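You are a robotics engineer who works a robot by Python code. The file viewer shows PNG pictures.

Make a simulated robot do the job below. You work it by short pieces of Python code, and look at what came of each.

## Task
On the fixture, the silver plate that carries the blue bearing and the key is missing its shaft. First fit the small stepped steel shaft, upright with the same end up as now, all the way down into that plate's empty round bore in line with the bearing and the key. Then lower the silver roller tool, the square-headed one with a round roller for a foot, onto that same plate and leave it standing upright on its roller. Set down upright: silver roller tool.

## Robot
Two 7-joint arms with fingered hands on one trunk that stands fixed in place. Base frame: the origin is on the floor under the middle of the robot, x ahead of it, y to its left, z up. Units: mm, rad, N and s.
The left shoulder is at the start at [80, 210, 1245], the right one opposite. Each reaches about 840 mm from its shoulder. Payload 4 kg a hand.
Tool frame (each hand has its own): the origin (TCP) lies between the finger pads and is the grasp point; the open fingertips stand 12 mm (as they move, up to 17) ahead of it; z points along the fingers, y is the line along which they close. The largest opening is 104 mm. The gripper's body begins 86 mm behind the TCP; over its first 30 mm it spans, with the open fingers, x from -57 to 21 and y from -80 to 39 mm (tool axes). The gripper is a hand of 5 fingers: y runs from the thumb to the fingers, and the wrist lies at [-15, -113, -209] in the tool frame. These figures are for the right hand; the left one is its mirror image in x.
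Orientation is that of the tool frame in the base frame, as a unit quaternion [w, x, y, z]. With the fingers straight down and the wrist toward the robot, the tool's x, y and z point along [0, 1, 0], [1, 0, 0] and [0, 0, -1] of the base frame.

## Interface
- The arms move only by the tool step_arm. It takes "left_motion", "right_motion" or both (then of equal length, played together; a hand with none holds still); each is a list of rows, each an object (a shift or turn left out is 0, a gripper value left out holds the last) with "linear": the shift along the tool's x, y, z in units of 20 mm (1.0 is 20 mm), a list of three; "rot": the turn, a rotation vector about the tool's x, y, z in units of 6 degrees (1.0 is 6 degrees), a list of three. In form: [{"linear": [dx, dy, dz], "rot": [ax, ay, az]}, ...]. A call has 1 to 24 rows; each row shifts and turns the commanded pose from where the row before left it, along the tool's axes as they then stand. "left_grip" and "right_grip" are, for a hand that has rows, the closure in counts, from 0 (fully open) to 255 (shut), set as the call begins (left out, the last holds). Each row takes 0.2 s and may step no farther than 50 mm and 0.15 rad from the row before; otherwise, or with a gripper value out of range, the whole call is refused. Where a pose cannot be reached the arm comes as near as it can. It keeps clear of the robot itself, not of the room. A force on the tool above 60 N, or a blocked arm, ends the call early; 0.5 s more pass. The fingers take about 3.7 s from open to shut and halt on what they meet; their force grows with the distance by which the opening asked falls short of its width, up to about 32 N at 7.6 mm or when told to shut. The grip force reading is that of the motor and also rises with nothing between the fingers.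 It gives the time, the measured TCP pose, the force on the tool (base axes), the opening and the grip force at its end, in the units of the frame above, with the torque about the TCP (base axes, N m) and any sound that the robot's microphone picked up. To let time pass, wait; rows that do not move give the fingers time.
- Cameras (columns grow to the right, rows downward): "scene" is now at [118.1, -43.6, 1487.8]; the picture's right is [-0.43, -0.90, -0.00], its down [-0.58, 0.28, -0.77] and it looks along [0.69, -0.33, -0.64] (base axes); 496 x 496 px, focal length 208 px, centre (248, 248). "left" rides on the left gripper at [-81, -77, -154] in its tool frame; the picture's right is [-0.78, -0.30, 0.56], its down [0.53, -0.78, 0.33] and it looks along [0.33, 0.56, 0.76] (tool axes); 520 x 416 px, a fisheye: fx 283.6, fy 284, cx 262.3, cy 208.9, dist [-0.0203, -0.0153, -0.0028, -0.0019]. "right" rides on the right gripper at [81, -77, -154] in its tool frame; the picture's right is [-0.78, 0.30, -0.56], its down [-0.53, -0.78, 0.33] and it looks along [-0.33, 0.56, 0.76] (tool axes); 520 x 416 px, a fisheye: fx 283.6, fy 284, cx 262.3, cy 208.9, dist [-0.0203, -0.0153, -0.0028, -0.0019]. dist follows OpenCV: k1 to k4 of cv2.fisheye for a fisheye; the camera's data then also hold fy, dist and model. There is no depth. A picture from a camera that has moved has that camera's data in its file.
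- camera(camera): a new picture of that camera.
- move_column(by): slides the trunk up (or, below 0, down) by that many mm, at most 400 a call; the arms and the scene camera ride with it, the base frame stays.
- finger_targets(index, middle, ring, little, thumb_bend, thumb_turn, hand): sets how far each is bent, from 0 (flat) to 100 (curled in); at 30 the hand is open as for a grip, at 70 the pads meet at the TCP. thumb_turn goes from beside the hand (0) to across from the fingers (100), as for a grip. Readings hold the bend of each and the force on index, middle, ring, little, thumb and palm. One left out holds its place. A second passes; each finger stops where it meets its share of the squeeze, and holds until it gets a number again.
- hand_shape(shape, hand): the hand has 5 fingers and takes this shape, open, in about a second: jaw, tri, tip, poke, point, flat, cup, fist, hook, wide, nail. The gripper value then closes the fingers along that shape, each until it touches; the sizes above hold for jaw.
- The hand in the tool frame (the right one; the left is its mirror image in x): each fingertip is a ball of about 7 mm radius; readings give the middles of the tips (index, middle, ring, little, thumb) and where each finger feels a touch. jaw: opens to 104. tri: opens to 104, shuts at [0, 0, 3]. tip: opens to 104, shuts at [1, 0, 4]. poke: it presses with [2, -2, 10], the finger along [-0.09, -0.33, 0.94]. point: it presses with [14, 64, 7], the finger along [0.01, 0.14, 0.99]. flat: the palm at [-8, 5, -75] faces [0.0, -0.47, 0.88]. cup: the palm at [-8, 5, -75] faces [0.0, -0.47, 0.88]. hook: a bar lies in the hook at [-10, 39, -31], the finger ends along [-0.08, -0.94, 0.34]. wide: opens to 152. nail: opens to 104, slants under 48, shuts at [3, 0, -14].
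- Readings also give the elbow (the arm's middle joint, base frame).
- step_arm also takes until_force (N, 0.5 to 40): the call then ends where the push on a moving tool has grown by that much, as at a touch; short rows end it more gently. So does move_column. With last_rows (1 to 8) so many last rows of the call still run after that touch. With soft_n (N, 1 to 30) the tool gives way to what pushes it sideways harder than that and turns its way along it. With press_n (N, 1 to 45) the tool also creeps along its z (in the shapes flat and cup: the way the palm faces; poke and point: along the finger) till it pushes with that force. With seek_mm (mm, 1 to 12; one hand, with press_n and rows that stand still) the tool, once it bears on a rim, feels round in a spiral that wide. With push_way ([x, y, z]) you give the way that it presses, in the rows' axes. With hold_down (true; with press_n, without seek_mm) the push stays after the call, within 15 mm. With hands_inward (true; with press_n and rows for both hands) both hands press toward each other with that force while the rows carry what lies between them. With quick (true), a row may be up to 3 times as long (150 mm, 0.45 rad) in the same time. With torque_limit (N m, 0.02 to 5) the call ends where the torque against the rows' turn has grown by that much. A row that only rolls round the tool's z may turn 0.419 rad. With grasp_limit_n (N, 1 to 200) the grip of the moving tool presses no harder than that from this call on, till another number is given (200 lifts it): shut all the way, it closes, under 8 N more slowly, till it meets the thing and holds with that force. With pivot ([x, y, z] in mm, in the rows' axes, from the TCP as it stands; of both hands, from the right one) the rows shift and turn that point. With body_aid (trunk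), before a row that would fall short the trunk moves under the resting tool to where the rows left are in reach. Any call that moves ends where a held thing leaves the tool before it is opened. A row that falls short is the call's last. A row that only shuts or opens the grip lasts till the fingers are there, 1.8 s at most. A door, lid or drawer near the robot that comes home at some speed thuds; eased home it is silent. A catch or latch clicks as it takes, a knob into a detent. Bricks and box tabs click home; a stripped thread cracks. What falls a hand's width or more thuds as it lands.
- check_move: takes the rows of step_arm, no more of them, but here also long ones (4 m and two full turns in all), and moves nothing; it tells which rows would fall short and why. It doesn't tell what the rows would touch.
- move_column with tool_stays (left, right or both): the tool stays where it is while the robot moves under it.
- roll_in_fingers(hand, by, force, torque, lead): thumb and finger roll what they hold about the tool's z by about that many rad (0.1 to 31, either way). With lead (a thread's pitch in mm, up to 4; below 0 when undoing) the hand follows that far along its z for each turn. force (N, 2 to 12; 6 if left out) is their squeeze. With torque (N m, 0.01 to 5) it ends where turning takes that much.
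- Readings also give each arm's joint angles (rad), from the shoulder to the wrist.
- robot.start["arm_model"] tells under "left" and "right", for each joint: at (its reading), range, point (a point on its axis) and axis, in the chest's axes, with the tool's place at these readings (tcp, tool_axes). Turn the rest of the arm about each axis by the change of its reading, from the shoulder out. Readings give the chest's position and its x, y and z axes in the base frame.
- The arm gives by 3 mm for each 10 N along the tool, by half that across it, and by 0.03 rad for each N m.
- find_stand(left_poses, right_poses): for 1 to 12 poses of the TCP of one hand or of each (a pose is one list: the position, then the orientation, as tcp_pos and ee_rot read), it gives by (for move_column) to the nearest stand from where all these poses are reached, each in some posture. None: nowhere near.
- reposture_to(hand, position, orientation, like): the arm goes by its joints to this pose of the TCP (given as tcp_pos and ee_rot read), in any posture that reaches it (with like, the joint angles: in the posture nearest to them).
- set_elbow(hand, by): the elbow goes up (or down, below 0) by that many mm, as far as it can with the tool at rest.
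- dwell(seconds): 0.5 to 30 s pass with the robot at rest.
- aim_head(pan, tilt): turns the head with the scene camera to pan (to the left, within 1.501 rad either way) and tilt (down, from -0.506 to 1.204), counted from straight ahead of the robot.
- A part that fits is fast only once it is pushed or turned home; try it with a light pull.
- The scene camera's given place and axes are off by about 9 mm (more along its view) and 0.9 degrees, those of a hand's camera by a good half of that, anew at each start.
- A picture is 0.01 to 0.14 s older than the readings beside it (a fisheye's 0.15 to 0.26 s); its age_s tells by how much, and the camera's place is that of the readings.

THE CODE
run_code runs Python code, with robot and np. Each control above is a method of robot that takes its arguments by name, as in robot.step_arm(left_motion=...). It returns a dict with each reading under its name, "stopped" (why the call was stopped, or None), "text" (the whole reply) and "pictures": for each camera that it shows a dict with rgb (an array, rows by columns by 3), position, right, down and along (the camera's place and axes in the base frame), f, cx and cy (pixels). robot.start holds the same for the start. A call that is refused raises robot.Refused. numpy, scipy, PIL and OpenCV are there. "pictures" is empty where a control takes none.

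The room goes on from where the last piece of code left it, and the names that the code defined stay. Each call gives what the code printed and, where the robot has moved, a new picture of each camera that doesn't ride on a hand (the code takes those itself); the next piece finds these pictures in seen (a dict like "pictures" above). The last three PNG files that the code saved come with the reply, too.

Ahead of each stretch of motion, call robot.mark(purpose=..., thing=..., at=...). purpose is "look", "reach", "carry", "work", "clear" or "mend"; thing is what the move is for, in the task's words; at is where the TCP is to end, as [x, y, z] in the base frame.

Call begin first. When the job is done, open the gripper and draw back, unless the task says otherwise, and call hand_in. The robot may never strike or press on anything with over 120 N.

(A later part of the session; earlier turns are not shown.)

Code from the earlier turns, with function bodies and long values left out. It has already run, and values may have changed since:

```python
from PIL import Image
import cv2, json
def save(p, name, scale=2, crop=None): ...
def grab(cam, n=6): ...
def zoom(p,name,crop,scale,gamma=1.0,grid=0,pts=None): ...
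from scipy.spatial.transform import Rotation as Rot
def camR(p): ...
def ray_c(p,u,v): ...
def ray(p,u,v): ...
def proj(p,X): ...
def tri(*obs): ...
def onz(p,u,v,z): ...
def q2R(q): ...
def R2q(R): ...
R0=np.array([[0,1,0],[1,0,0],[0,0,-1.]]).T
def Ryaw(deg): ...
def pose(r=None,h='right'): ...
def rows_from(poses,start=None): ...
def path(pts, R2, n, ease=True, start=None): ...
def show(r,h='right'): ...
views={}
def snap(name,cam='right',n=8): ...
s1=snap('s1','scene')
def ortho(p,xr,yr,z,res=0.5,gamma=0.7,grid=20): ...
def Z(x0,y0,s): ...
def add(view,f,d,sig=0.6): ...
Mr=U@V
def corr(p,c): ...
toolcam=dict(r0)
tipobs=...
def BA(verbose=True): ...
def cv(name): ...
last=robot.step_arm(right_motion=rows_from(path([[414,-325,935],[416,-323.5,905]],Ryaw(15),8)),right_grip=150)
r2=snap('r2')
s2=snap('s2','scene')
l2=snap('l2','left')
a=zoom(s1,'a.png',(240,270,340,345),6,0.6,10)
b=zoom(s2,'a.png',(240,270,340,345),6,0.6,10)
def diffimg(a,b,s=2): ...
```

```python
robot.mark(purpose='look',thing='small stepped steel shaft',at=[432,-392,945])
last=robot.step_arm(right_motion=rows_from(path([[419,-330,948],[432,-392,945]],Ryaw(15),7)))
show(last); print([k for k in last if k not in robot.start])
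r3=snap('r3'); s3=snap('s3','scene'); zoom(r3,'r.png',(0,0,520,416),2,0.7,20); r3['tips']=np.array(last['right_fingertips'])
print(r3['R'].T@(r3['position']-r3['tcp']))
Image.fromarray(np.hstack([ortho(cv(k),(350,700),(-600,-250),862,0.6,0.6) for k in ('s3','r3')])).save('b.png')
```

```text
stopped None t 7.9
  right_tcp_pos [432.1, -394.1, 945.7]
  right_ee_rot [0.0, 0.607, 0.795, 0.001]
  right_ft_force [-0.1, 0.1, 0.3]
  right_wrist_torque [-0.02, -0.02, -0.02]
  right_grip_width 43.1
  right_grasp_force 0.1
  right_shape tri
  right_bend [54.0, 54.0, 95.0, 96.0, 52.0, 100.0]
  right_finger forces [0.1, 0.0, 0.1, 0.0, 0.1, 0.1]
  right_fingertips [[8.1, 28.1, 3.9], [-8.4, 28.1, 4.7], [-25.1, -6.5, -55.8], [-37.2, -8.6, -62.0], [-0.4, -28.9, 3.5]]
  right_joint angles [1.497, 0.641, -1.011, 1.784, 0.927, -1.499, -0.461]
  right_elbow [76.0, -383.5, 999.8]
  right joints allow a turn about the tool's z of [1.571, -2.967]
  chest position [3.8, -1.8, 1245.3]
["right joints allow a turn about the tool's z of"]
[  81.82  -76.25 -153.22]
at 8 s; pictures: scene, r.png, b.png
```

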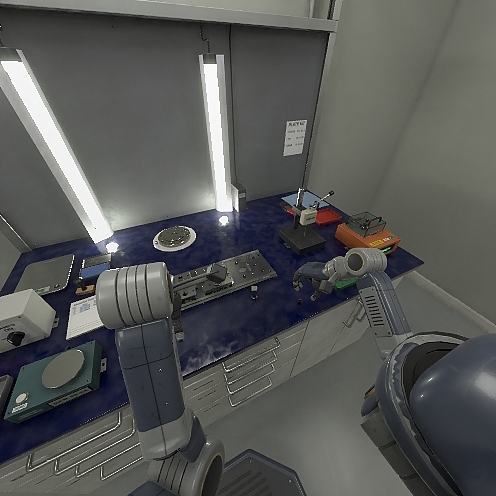

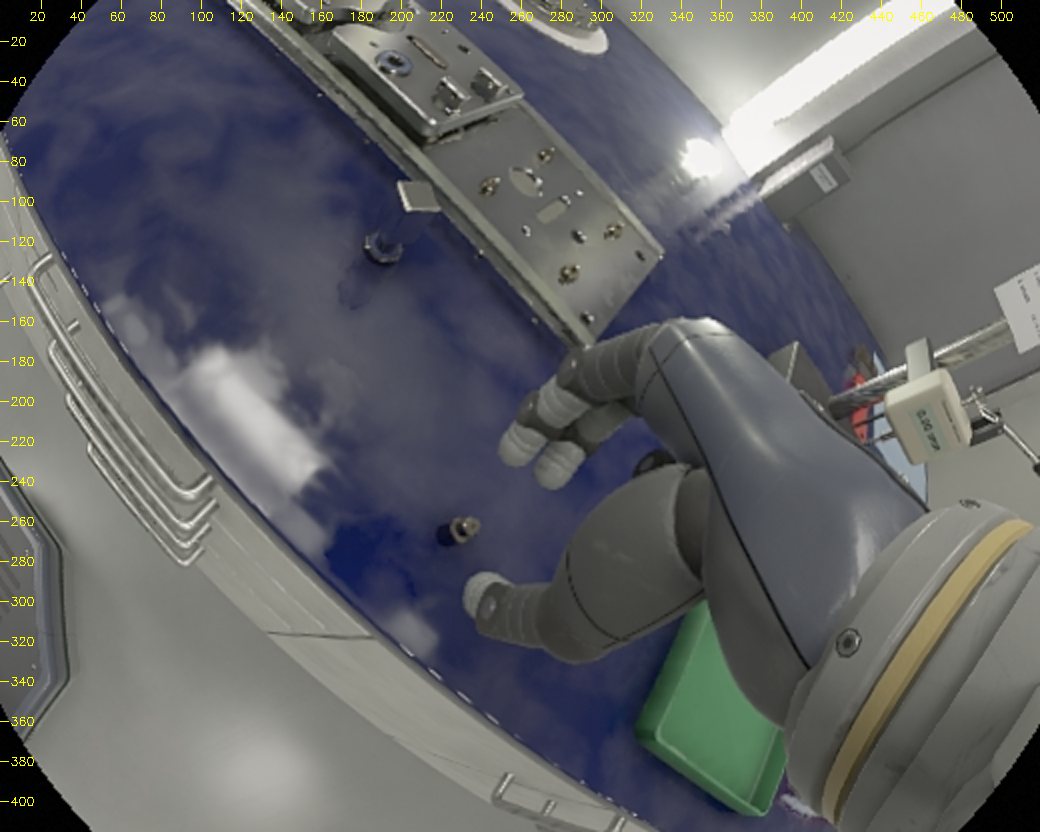

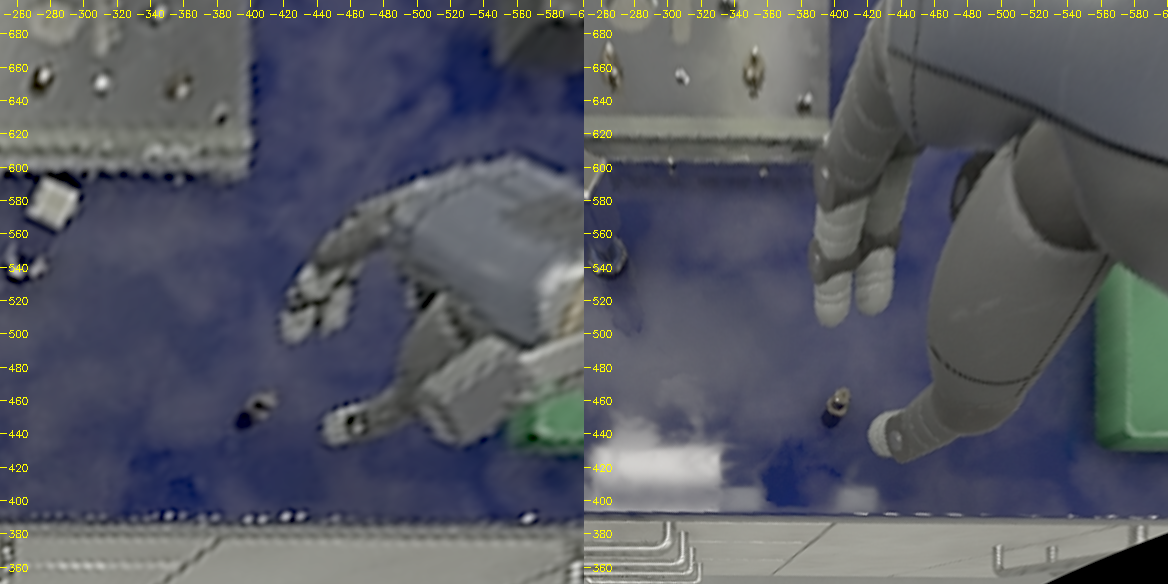

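```python
zoom(r2,'a.png',(190,0,390,170),6,0.7,10)
zoom(r3,'b.png',(150,0,350,175),6,0.7,10)
zoom(r3,'c.png',(205,205,305,315),10,0.55,10)
```

```text
at 8 s; pictures: a.png, b.png, c.png
```

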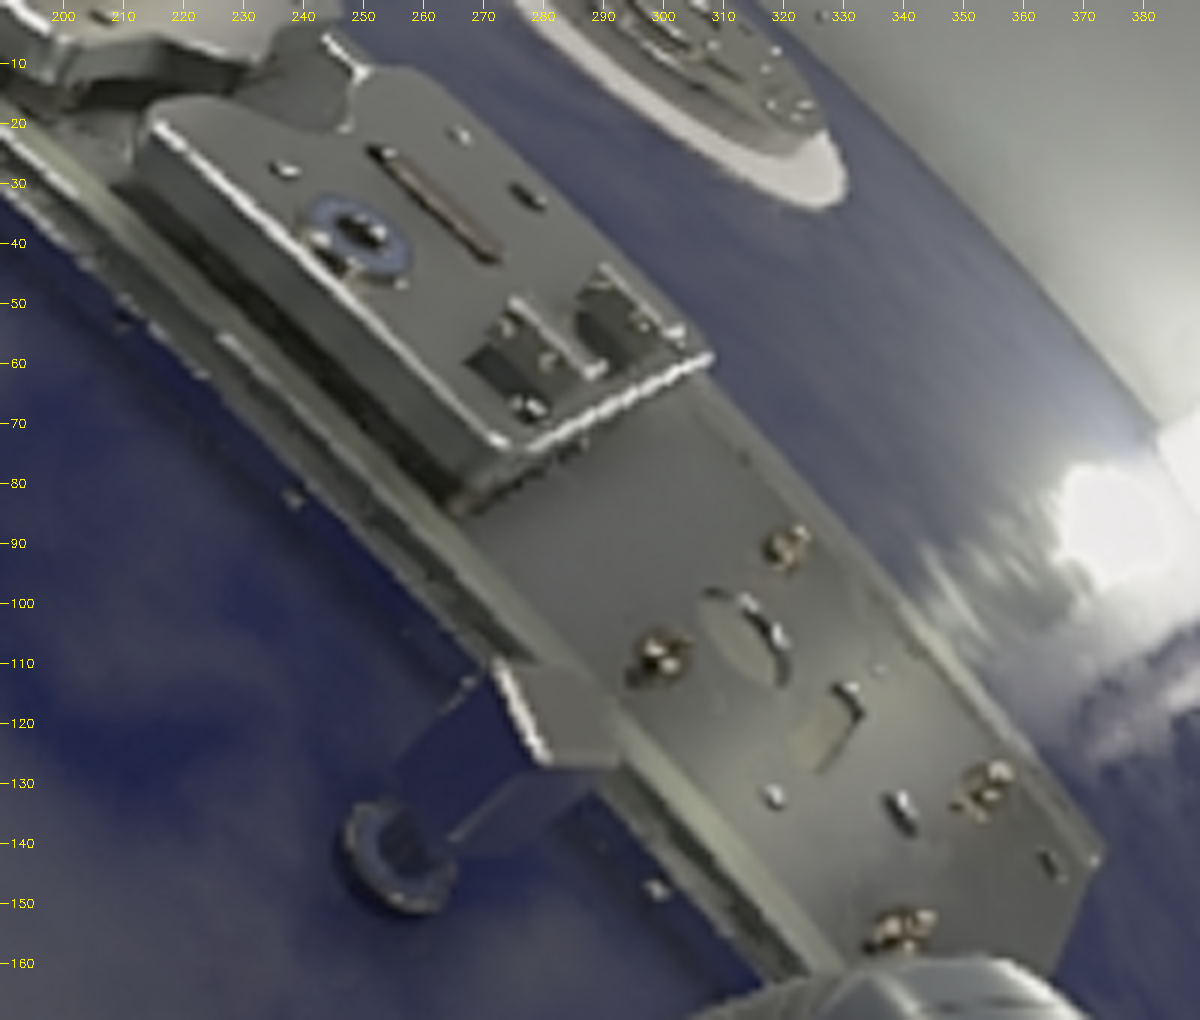

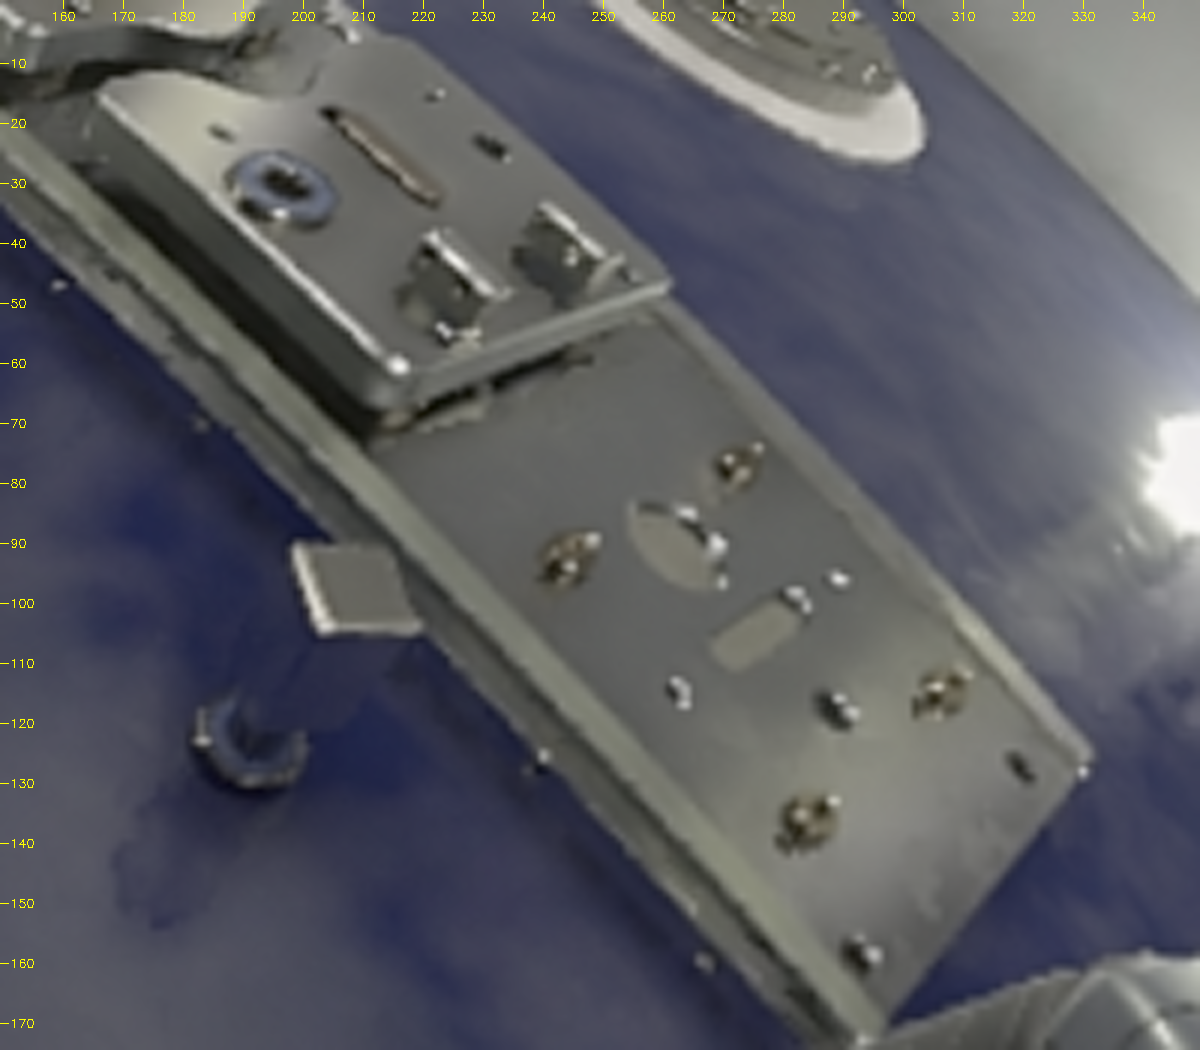

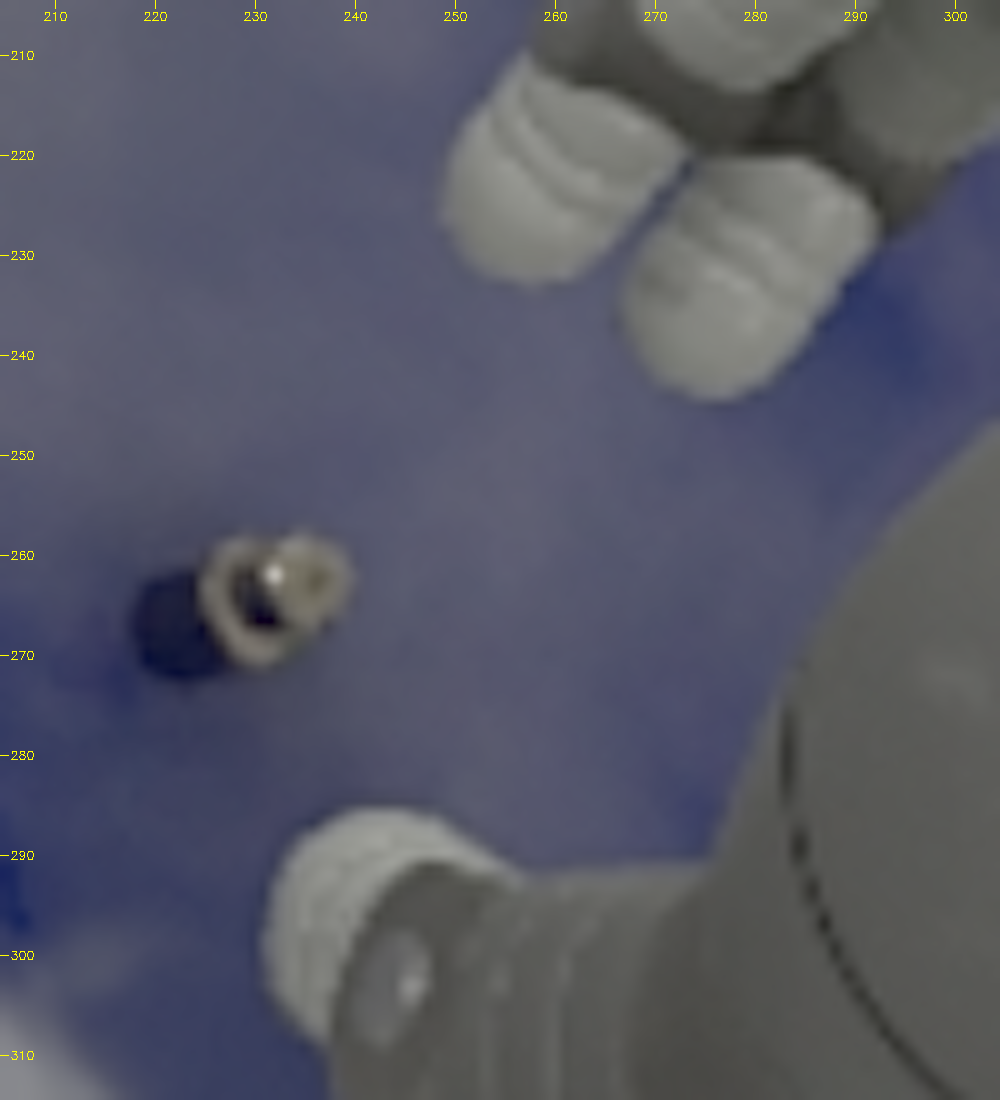

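```python
add('r2',Z(190,0,6),dict(bear=(359,238),bore=(528,196),hs=(461,134),hs2=(284,169),fh1=(901,813),fh2=(1052,864),fh3=(878,668),fh4=(775,798),rt1=(493,660),rt4=(541,765),rt3=(622,766),key=(435,205)))
add('r3',Z(150,0,6),dict(bear=(283,188),bore=(492,147),hs=(433,95),hs2=(222,133),fh1=(838,710),fh2=(1020,767),fh3=(839,579),fh4=(679,693),fh5=(861,954),rt1=(291,541),rt2=(386,545),rt4=(318,636),rt3=(423,633),key=(383,156)))
tipobs+= [([8.1,28.1,3.9],258.0,223.7,1.0),([-8.4,28.1,4.7],275.8,235.2,1.0),([-0.4,-28.9,3.5],242.5,297,1.5)]
tr=np.array([81.2,-76.7,-153.6]); toolcam['position']=tr
C,D,PX=BA()
def circ(c,r,n=40,R=np.eye(3)):
    a=np.linspace(0,2*np.pi,n,endpoint=False); return np.array(c)+np.stack([r*np.cos(a),r*np.sin(a),0*a],1)@R.T
print('old bottom',tri((cv('r0'),148.3,227),(cv('r1'),209.7,257.3)))
for z in (858,861,864): print(onz(cv('r3'),222.6,267,z))
for z in (884,887,890): print(onz(cv('r3'),235.4,262.2,z))
for z in (876,879,882): print(onz(cv('r3'),230.2,264.4,z))
print('foot',tri((cv('r2'),*Z(190,0,6)(400,855)),(cv('r3'),*Z(150,0,6)(251,738)),(cv('l0'),*Z(290,20,6)(998,652)),(cv('r0'),*Z(80,20,6)(453,786))))
Image.fromarray(np.vstack([np.hstack([ortho(cv(k),(500,780),(-420,-60),862,0.6,0.6) for k in kk]) for kk in (('r0','r3'),('l0','r2'))])).save('b.png')
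```

```text
rms 0.5575348781722272
[ 2.02 -0.06 -7.33] [0.21 0.35 0.49] +- [0.75 0.95 2.17] [0.21 0.17 0.22]
[1.69 2.05 4.35] [-0.15  0.01 -0.02] +- [2.31 1.87 2.76] [0.24 0.25 0.24]
[-4.27 -3.77 -0.65] [ 0.21 -0.25  0.15] +- [4.96 4.98 5.73] [0.35 0.35 0.42]
bear [ 644.42 -153.75  891.35] [2.89 1.37 2.36]
bore [ 730.88 -154.02  889.61] [3.26 1.55 2.28]
fh1 [ 684.28 -334.75  869.24] [2.95 1.35 2.39]
fh2 [ 733.66 -379.5   869.25] [3.24 1.61 2.4 ]
fh3 [ 727.93 -308.29  869.21] [3.28 1.45 2.39]
fh4 [ 643.26 -307.39  869.17] [2.71 1.18 2.39]
fh5 [ 626.25 -378.67  869.23] [2.57 1.32 2.4 ]
h1 [411.55 -88.99 776.19] [ 4.44  6.64 12.62]
h2 [ 412.23 -284.61  766.51] [ 6.74  1.13 20.24]
h3 [397.96 -95.92 685.91] [ 7.75 13.   31.97]
hs [ 730.79 -129.08  889.64] [3.31 1.63 2.28]
hs2 [ 648.1  -127.65  889.61] [2.81 1.43 2.27]
key [ 688.26 -149.26  889.61] [3.21 1.49 2.44]
lh1 [646.88 -66.46 891.35] [3.45 1.85 2.98]
lh2 [732.36 -64.8  888.59] [4.43 2.08 3.31]
lock [409.57 -97.38 592.43] [10.74 16.41 49.48]
rt1 [ 542.83 -248.75  907.92] [2.18 0.9  2.11]
rt2 [ 560.59 -258.09  907.87] [2.24 1.03 2.12]
rt3 [ 550.5  -276.11  907.82] [2.18 0.9  2.11]
rt4 [ 532.5  -266.62  907.83] [2.09 0.86 2.11]
scr [214.32 -93.39 289.72] [ 4.93 10.92 49.02]
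seam [ 424.65 -439.65  127.7 ] [10.37 10.57 69.43]
stop [ 418.22 -324.55  881.35] [2.94 1.3  5.39]
tips [array([0.19, 0.32]), array([ 0.41, -0.61]), array([-0.48,  0.39]), array([1.08, 1.61]), array([ 0.12, -0.35]), array([-1.31, -0.54]), array([0.92, 1.84])]
old bottom (array([ 421.01, -325.23,  850.67]), array([0.41, 0.41]))
[ 450.41 -396.34  858.  ]
[ 448.98 -395.6   861.  ]
[ 447.56 -394.86  864.  ]
[ 450.5  -396.57  884.  ]
[ 448.91 -395.74  887.  ]
[ 447.32 -394.91  890.  ]
[ 449.25 -396.08  876.  ]
[ 447.73 -395.29  879.  ]
[ 446.21 -394.49  882.  ]
foot (array([ 545.8 , -262.31,  861.6 ]), array([0.5 , 0.48, 0.59, 0.73]))
at 8 s; pictures: b.png
```

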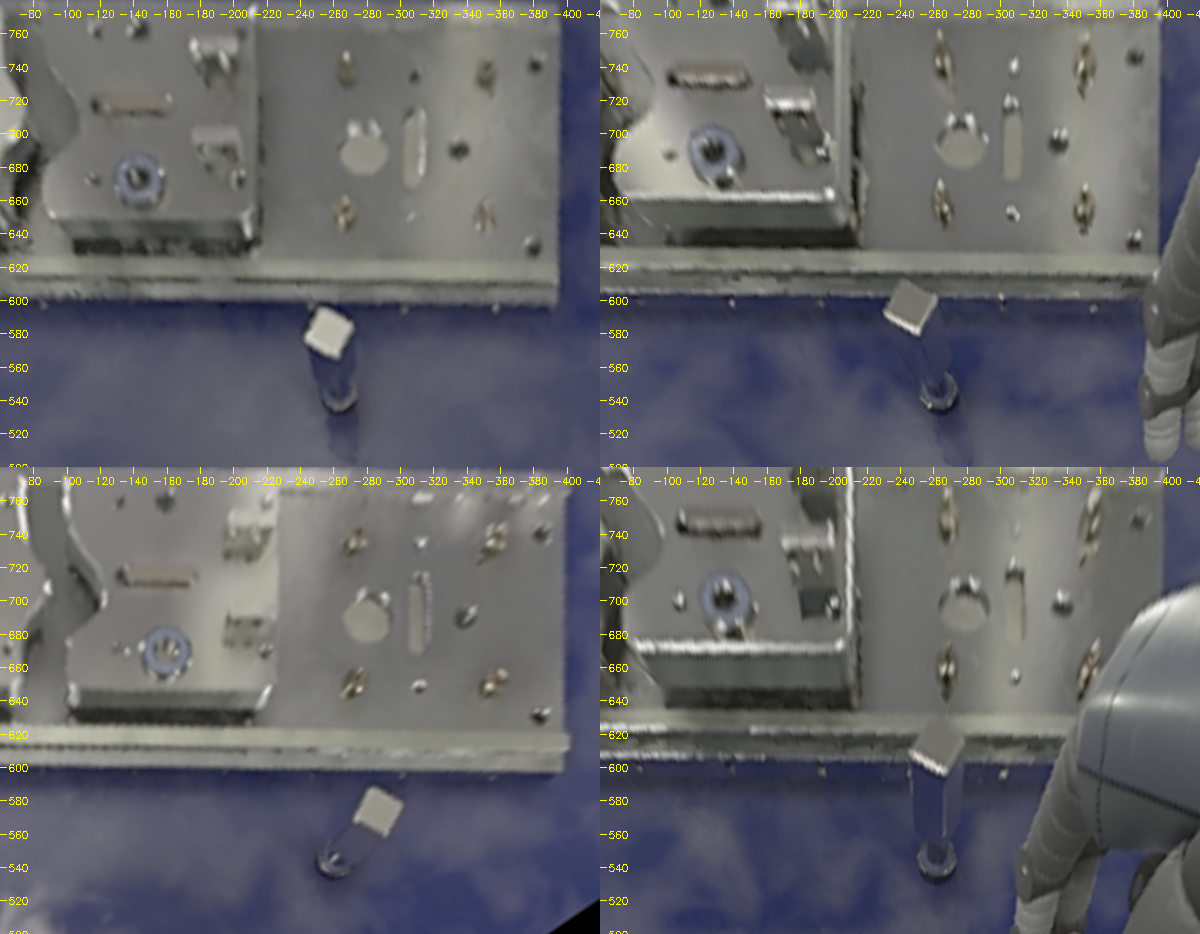

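```python
np.set_printoptions(precision=4, suppress=True, linewidth=160)
for k in ('s0','s1','s2','s3','l0','l2'): print(k,views[k]['position'],views[k]['along'],views[k]['right'])
for k in ('r0','r1','r2','r3'):
    p=views[k]; Rt=camR(p)@Mr.T; print(k,p['position']-Rt@np.array([81,-77,-154]),p['tcp'],Rot.from_matrix(Rt@R0.T).as_rotvec(),Rot.from_matrix(p['R']@R0.T).as_rotvec())
np.set_printoptions(precision=2, suppress=True, linewidth=160)
```

```text
s0 [ 118.1  -43.6 1487.8] [ 0.6904 -0.3314 -0.6431] [-0.4333 -0.9013 -0.0008]
s1 [ 118.1  -43.1 1487.9] [ 0.6905 -0.3314 -0.643 ] [-0.4331 -0.9014 -0.0005]
s2 [ 118.2  -43.  1487.8] [ 0.6904 -0.3315 -0.643 ] [-0.4331 -0.9014 -0.0003]
s3 [ 118.4  -43.6 1487.6] [ 0.6904 -0.3312 -0.6432] [-0.4331 -0.9014 -0.0007]
l0 [ 351.7  -86.9 1242.9] [ 0.5556  0.3343 -0.7612] [-0.2967 -0.7755 -0.5572]
l2 [ 351.8  -87.  1242.8] [ 0.5548  0.3351 -0.7615] [-0.2972 -0.775  -0.5576]
r0 [ 335.8863 -389.2586 1129.0743] [ 335.9 -389.1 1131.1] [-0.0004  0.002  -0.    ] [0.0014 0.0014 0.0014]
r1 [ 399.6783 -334.0169  948.0255] [ 399.1 -335.6  949.3] [ 0.0004 -0.0018  0.2596] [-0.0014 -0.0014  0.2582]
r2 [ 417.3332 -321.1858  904.6859] [ 417.2 -321.9  904.8] [ 0.0008 -0.0005  0.2606] [-0.0014 -0.0014  0.2582]
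r3 [ 432.3571 -392.752   944.6371] [ 432.1 -394.1  945.7] [0.0024 0.0011 0.2693] [ 0.0014 -0.0014  0.2666]
at 8 s; pictures: none, as the robot has not moved
```

```python
robot.mark(purpose='reach',thing='small stepped steel shaft',at=[451,-397,893])
last=robot.step_arm(right_motion=rows_from(path([[450,-397,930],[451,-397.5,893]],Ryaw(15),7)))
show(last)
r4=snap('r4'); s4=snap('s4','scene'); r4['tips']=np.array(last['right_fingertips'])
print(r4['R'].T@(r4['position']-r4['tcp']))
zoom(r4,'a.png',(0,0,520,416),2,0.7,20)
zoom(r4,'b.png',(160,0,360,175),6,0.7,10)
zoom(r4,'c.png',(205,205,305,315),10,0.55,10)
```

```text
stopped None t 9.6
  right_tcp_pos [450.0, -397.0, 893.0]
  right_ee_rot [0.0, 0.607, 0.795, 0.0]
  right_ft_force [0.0, 0.1, 0.4]
  right_wrist_torque [0.0, 0.03, 0.02]
  right_grip_width 43.1
  right_grasp_force 0.0
  right_shape tri
  right_bend [54.0, 54.0, 95.0, 96.0, 52.0, 100.0]
  right_finger forces [0.0, 0.1, 0.0, 0.0, 0.0, 0.0]
  right_fingertips [[8.1, 28.1, 3.9], [-8.4, 28.1, 4.7], [-25.1, -6.5, -55.8], [-37.2, -8.6, -62.0], [-0.4, -28.9, 3.5]]
  right_joint angles [1.477, 0.564, -1.044, 1.651, 0.86, -1.365, -0.562]
  right_elbow [76.4, -366.3, 988.0]
  right joints allow a turn about the tool's z of [1.92, -2.793]
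  chest position [3.7, -1.6, 1245.3]
[  80.84  -76.61 -152.2 ]
at 10 s; pictures: scene, a.png, b.png, c.png
```

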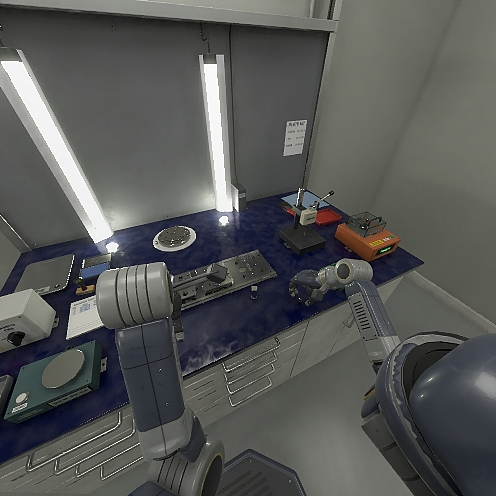

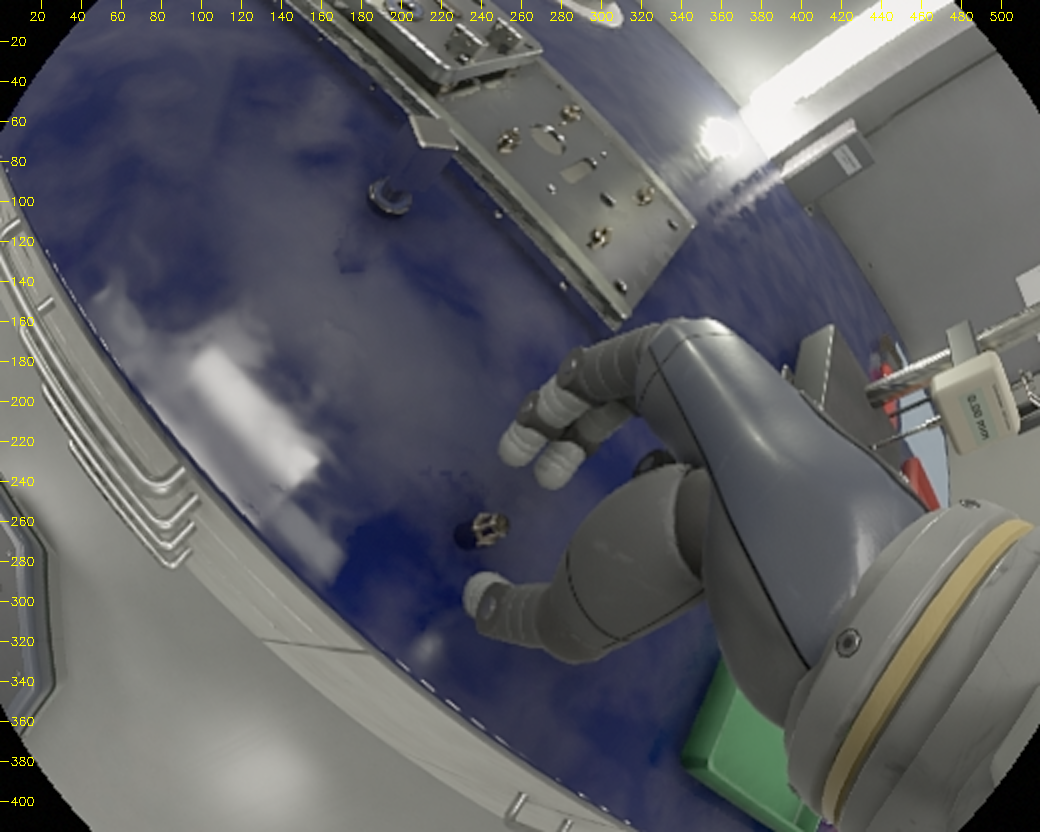

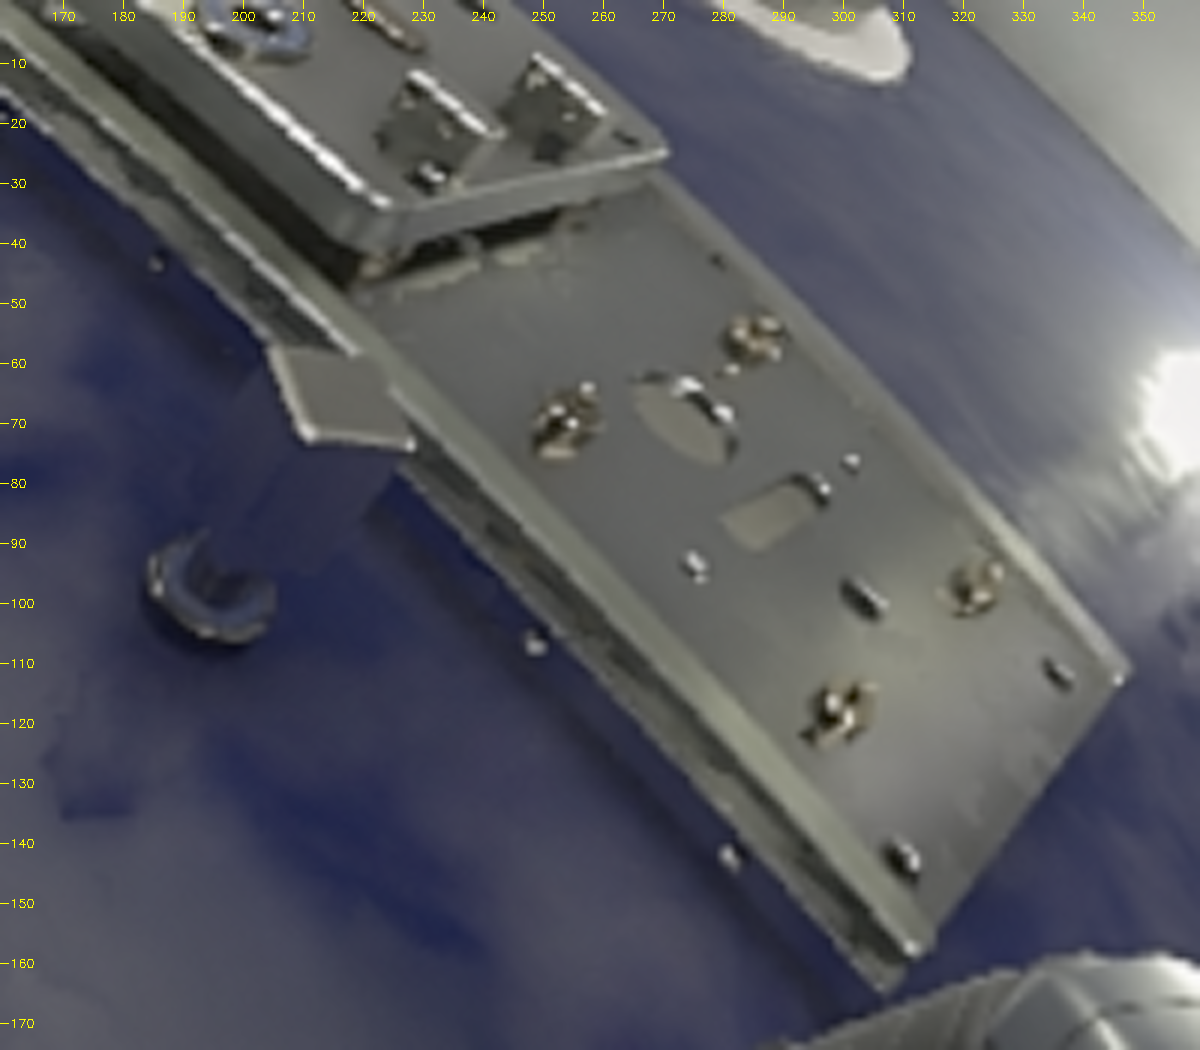

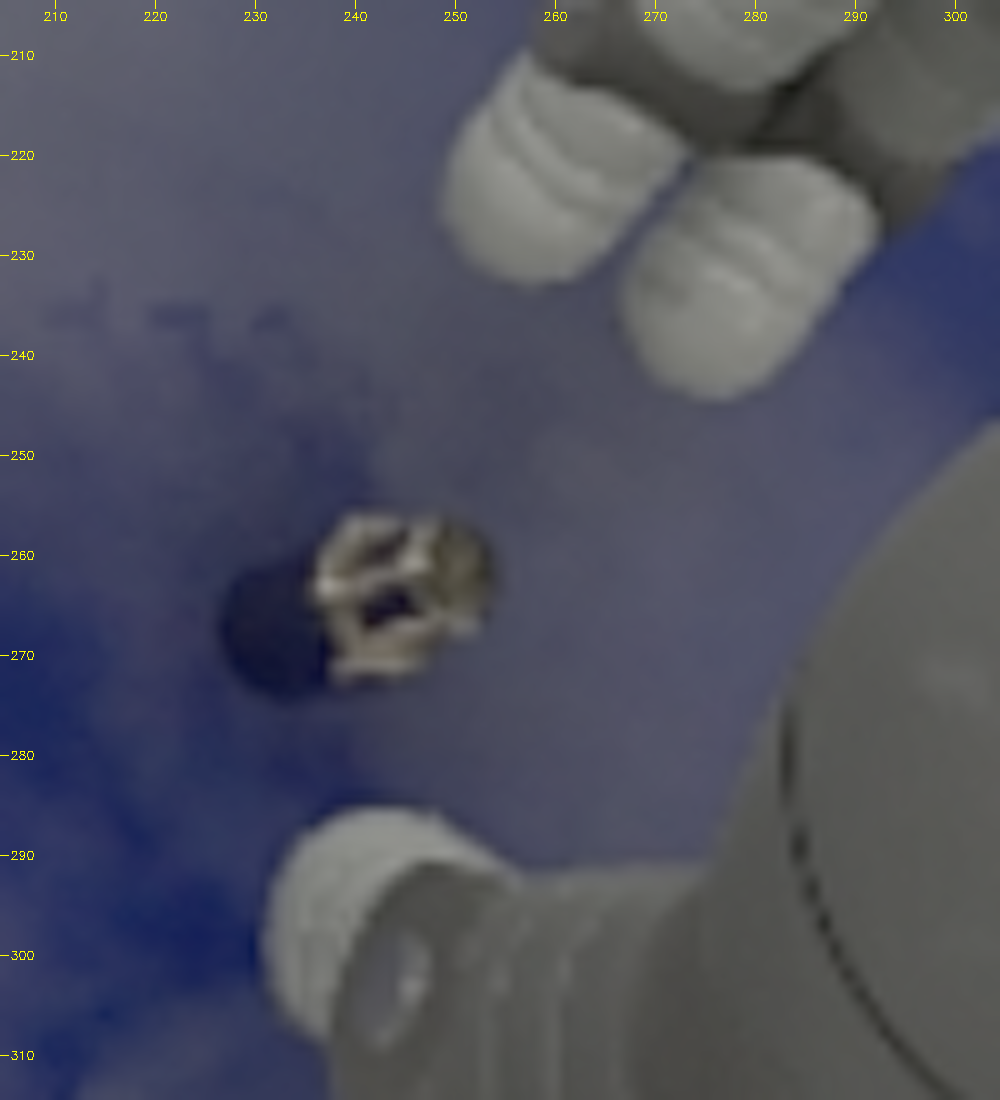

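```python
add('r4',Z(160,0,6),dict(fh1=(863,597),fh2=(1058,674),fh3=(850,463),fh4=(695,566),fh5=(902,860),rt1=(268,344),rt4=(306,444),rt3=(417,449)))
C,D,PX=BA(False)
def feat(p):
    a=(np.asarray(p['rgb']).astype(np.float32)/255)**2.2
    return a[...,2]-0.5*(a[...,0]+a[...,1])
def ortho_f(p,F,xr,yr,z,res):
    xs=np.arange(xr[1],xr[0],-res); ys=np.arange(yr[1],yr[0],-res); Y,X=np.meshgrid(ys,xs)
    uv=proj(p,np.stack([X.ravel(),Y.ravel(),np.full(X.size,z)],1)).astype(np.float32)
    return cv2.remap(F,uv[:,0].reshape(X.shape),uv[:,1].reshape(X.shape),cv2.INTER_CUBIC)
ims=[np.clip(ortho_f(cv(k),feat(views[k]),(380,620),(-480,-40),858,0.75)*4000,0,255).astype(np.uint8) for k in ('r0','r1','r2','r3','r4','l0')]
Image.fromarray(np.vstack([np.hstack(ims[i:i+2]) for i in (0,2,4)])).save('a.png')
print({k:PX[k] for k in ('bore','rt1','fh1','stop')})
print(tri((cv('r3'),222.6,267),(cv('r4'),232.8,267.6)),tri((cv('r3'),235.4,262.2),(cv('r4'),249.2,261.3)),tri((cv('r3'),230.2,264.4),(cv('r4'),243,263.8)))
```

```text
{'bore': array([ 732.81, -154.01,  887.82]), 'rt1': array([ 544.66, -248.7 ,  905.8 ]), 'fh1': array([ 686.58, -335.39,  866.26]), 'stop': array([ 418.25, -324.36,  880.42])}
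(array([ 457.61, -399.97,  841.86]), array([0.5, 0.5])) (array([ 462.21, -402.45,  861.26]), array([0.61, 0.61])) (array([ 456.47, -399.48,  861.29]), array([0.72, 0.72]))
at 10 s; pictures: a.png
```

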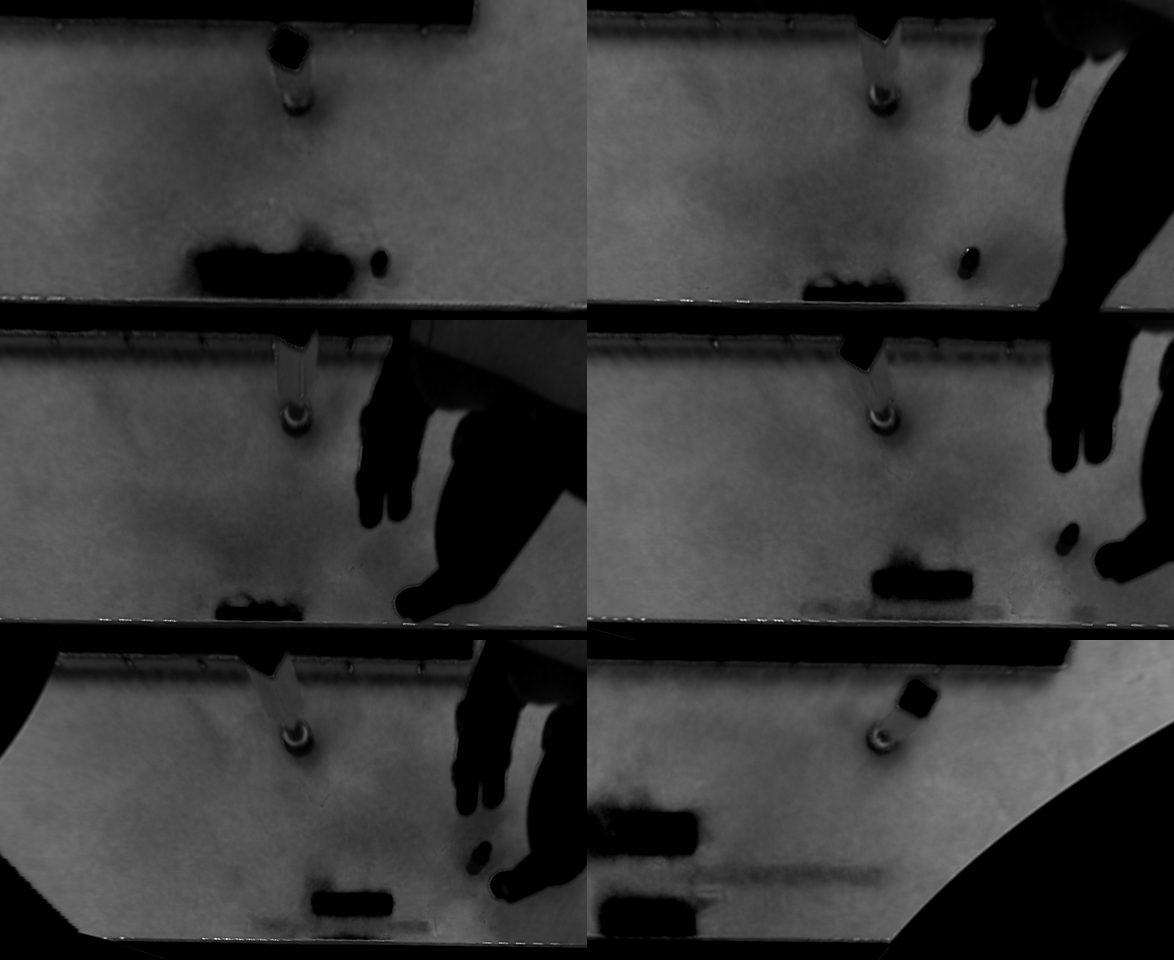

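```python
def featg(p):
    a=np.asarray(p['rgb']).astype(np.float32)
    return (a[...,2]-0.5*(a[...,0]+a[...,1]))
from scipy.ndimage import map_coordinates, gaussian_filter
def lum(p): return np.asarray(p['rgb']).astype(np.float32)@np.array([.3,.59,.11],np.float32)
def edge_pts(k,A,B,n=60,w=3.0,sign=1,F=None,minc=6):
    q=cv(k); F=lum(views[k]) if F is None else F
    T=np.linspace(0,1,n)[:,None]; P=np.array(A)*(1-T)+np.array(B)*T; uv=proj(q,P); d=proj(q,P+(np.array(B)-np.array(A))*1e-3)-uv
    d/=np.linalg.norm(d,axis=1)[:,None]; nn=np.stack([-d[:,1],d[:,0]],1); out=[]
    s=np.arange(-w-1,w+1.01,0.1)
    for c,m,dd in zip(uv,nn,d):
        if not(8<c[0]<512 and 8<c[1]<408) or np.hypot(c[0]-262,c[1]-209)>280: continue
        prof=np.mean([map_coordinates(F,[c[1]+s*m[1]+j*dd[1],c[0]+s*m[0]+j*dd[0]],order=1) for j in np.arange(-2,2.1,0.5)],0)
        g=sign*(prof[14:]-prof[:-14]); ss=s[7:-7]; i=np.argmax(g)
        if g[i]>minc and 2<i<len(g)-3:
            ww=np.clip(g-0.7*g[i],0,None)*(abs(ss-ss[i])<1.2); out.append(c+m*(ww@ss/ww.sum()))
    return np.array(out)
Image.fromarray(np.vstack([ortho(cv(k),(585,645),(-420,-20),850,0.33,0.7,10) for k in ('r0','r1','r2','r3','r4','l0')])).save('a.png')
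Image.fromarray(np.vstack([ortho(cv(k),(365,420),(-420,-20),850,0.33,0.7,10) for k in ('r0','r1','r2','r3','r4','l0')])).save('b.png')
```

```text
at 10 s; pictures: a.png, b.png
```

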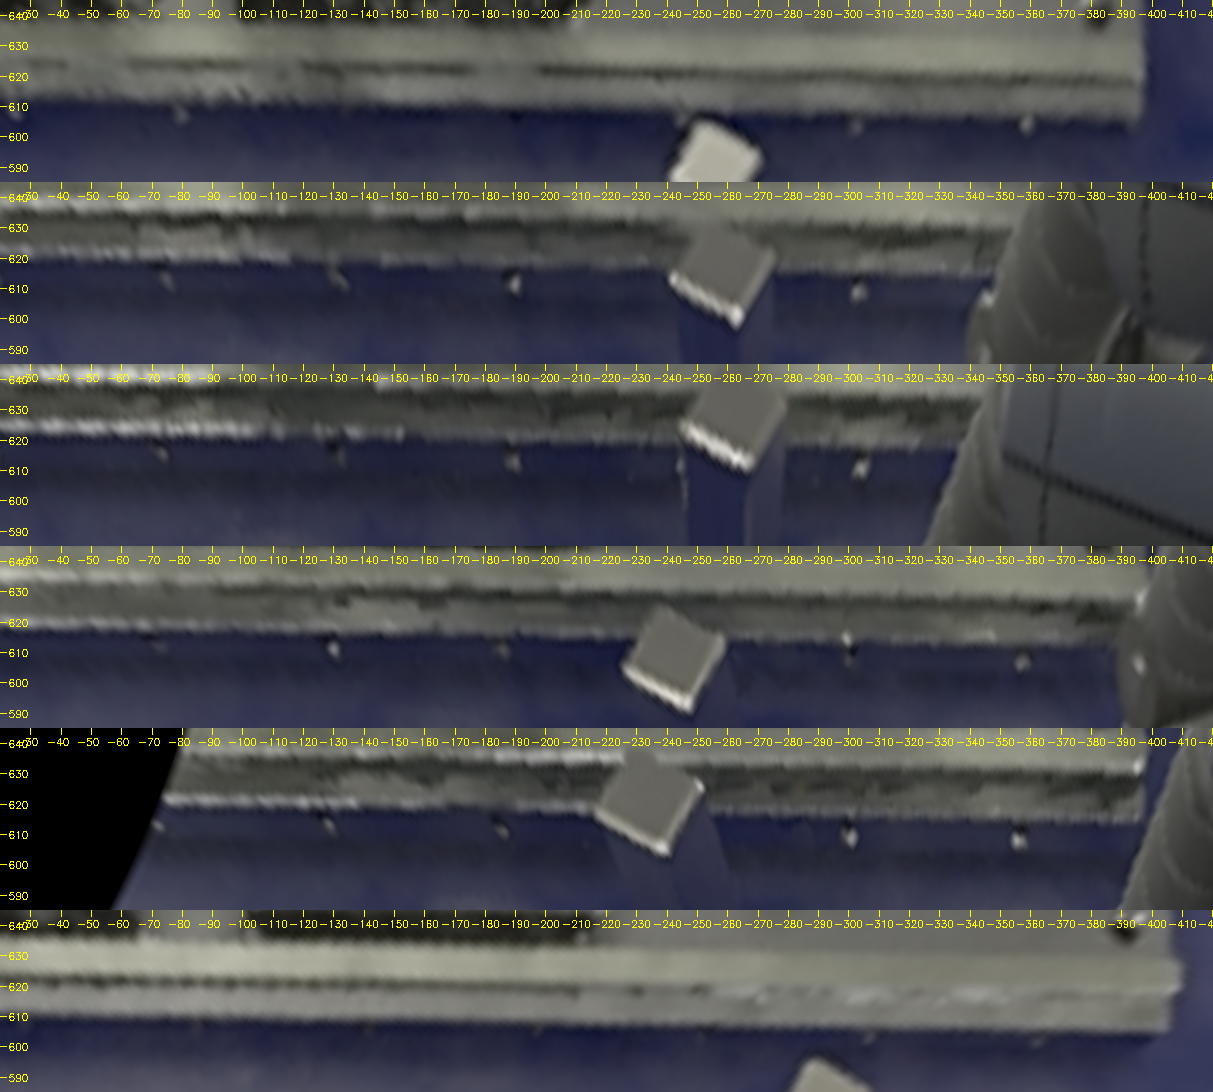

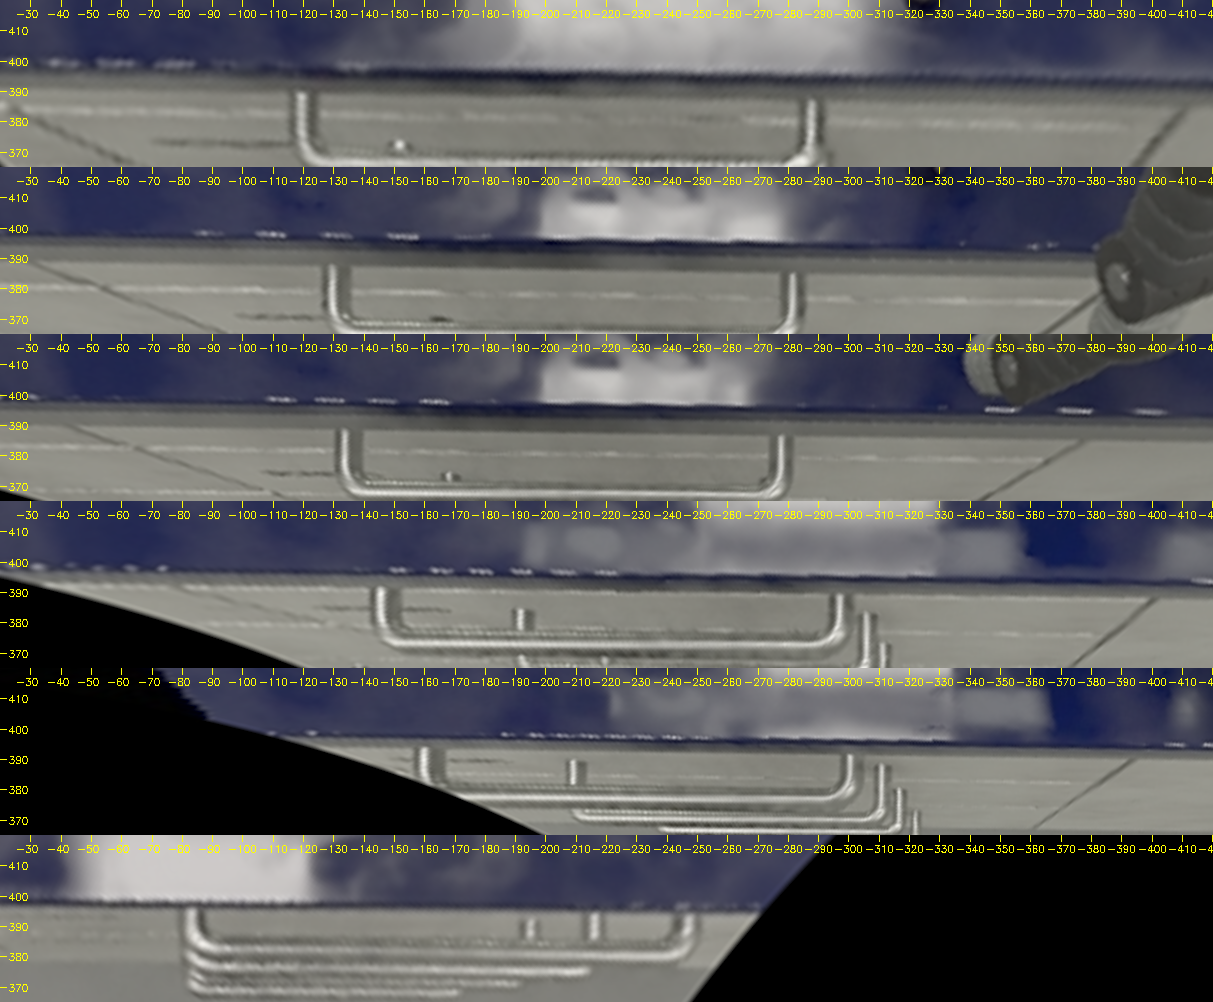

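```python
def outline(k,c,rmax=22,n=48):
    F=featg(views[k]); out=[]
    for a in np.linspace(0,2*np.pi,n,endpoint=False):
        s=np.arange(0,rmax,0.1); pr=map_coordinates(F,[c[1]+s*np.sin(a),c[0]+s*np.cos(a)],order=1)
        out.append(pr)
    return np.array(out)
def model_pts(x,y,z0,R=np.eye(3),dims=None):
    r1_,r2_,r3_,h1,h2,h3=dims
    b=np.array([x,y,z0]); up=R[:,2]
    return np.vstack([circ(b,r1_,30,R),circ(b+up*h2,r2_,30,R),circ(b+up*h3,r3_,24,R)])
dims=(5,6.2,4.2,15,17,27)
for z0 in (848,851,854):
    print(z0,[onz(cv(k),u,v,z0) for k,u,v in (('r3',222.6,267),('r4',232.8,267.6),('r0',148.3,227),('r1',209.7,257.3))])
z0=851
ims=[]
for k,u,v in (('r3',222.6,267),('r4',232.8,267.6),('r1',209.7,257.3)):
    b=onz(cv(k),u,v,z0); ims.append(zoom(views[k],'a.png',(int(u)-10,int(v)-18,int(u)+26,int(v)+12),14,0.5,0,pts=proj(cv(k),model_pts(*b,dims=dims))))
    ims.append(zoom(views[k],'a.png',(int(u)-10,int(v)-18,int(u)+26,int(v)+12),14,0.5,5))
Image.fromarray(np.vstack([np.hstack(ims[i:i+2]) for i in (0,2,4)])).save('a.png')
```

```text
848 [array([ 454.32, -398.75,  848.  ]), array([ 454.96, -397.93,  848.  ]), array([ 421.96, -324.77,  848.  ]), array([ 421.27, -325.52,  848.  ])]
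851 [array([ 452.91, -398.01,  851.  ]), array([ 453.45, -397.07,  851.  ]), array([ 420.84, -324.65,  851.  ]), array([ 419.89, -324.95,  851.  ])]
854 [array([ 451.51, -397.27,  854.  ]), array([ 451.95, -396.2 ,  854.  ]), array([ 419.72, -324.54,  854.  ]), array([ 418.51, -324.37,  854.  ])]
at 10 s; pictures: a.png
```

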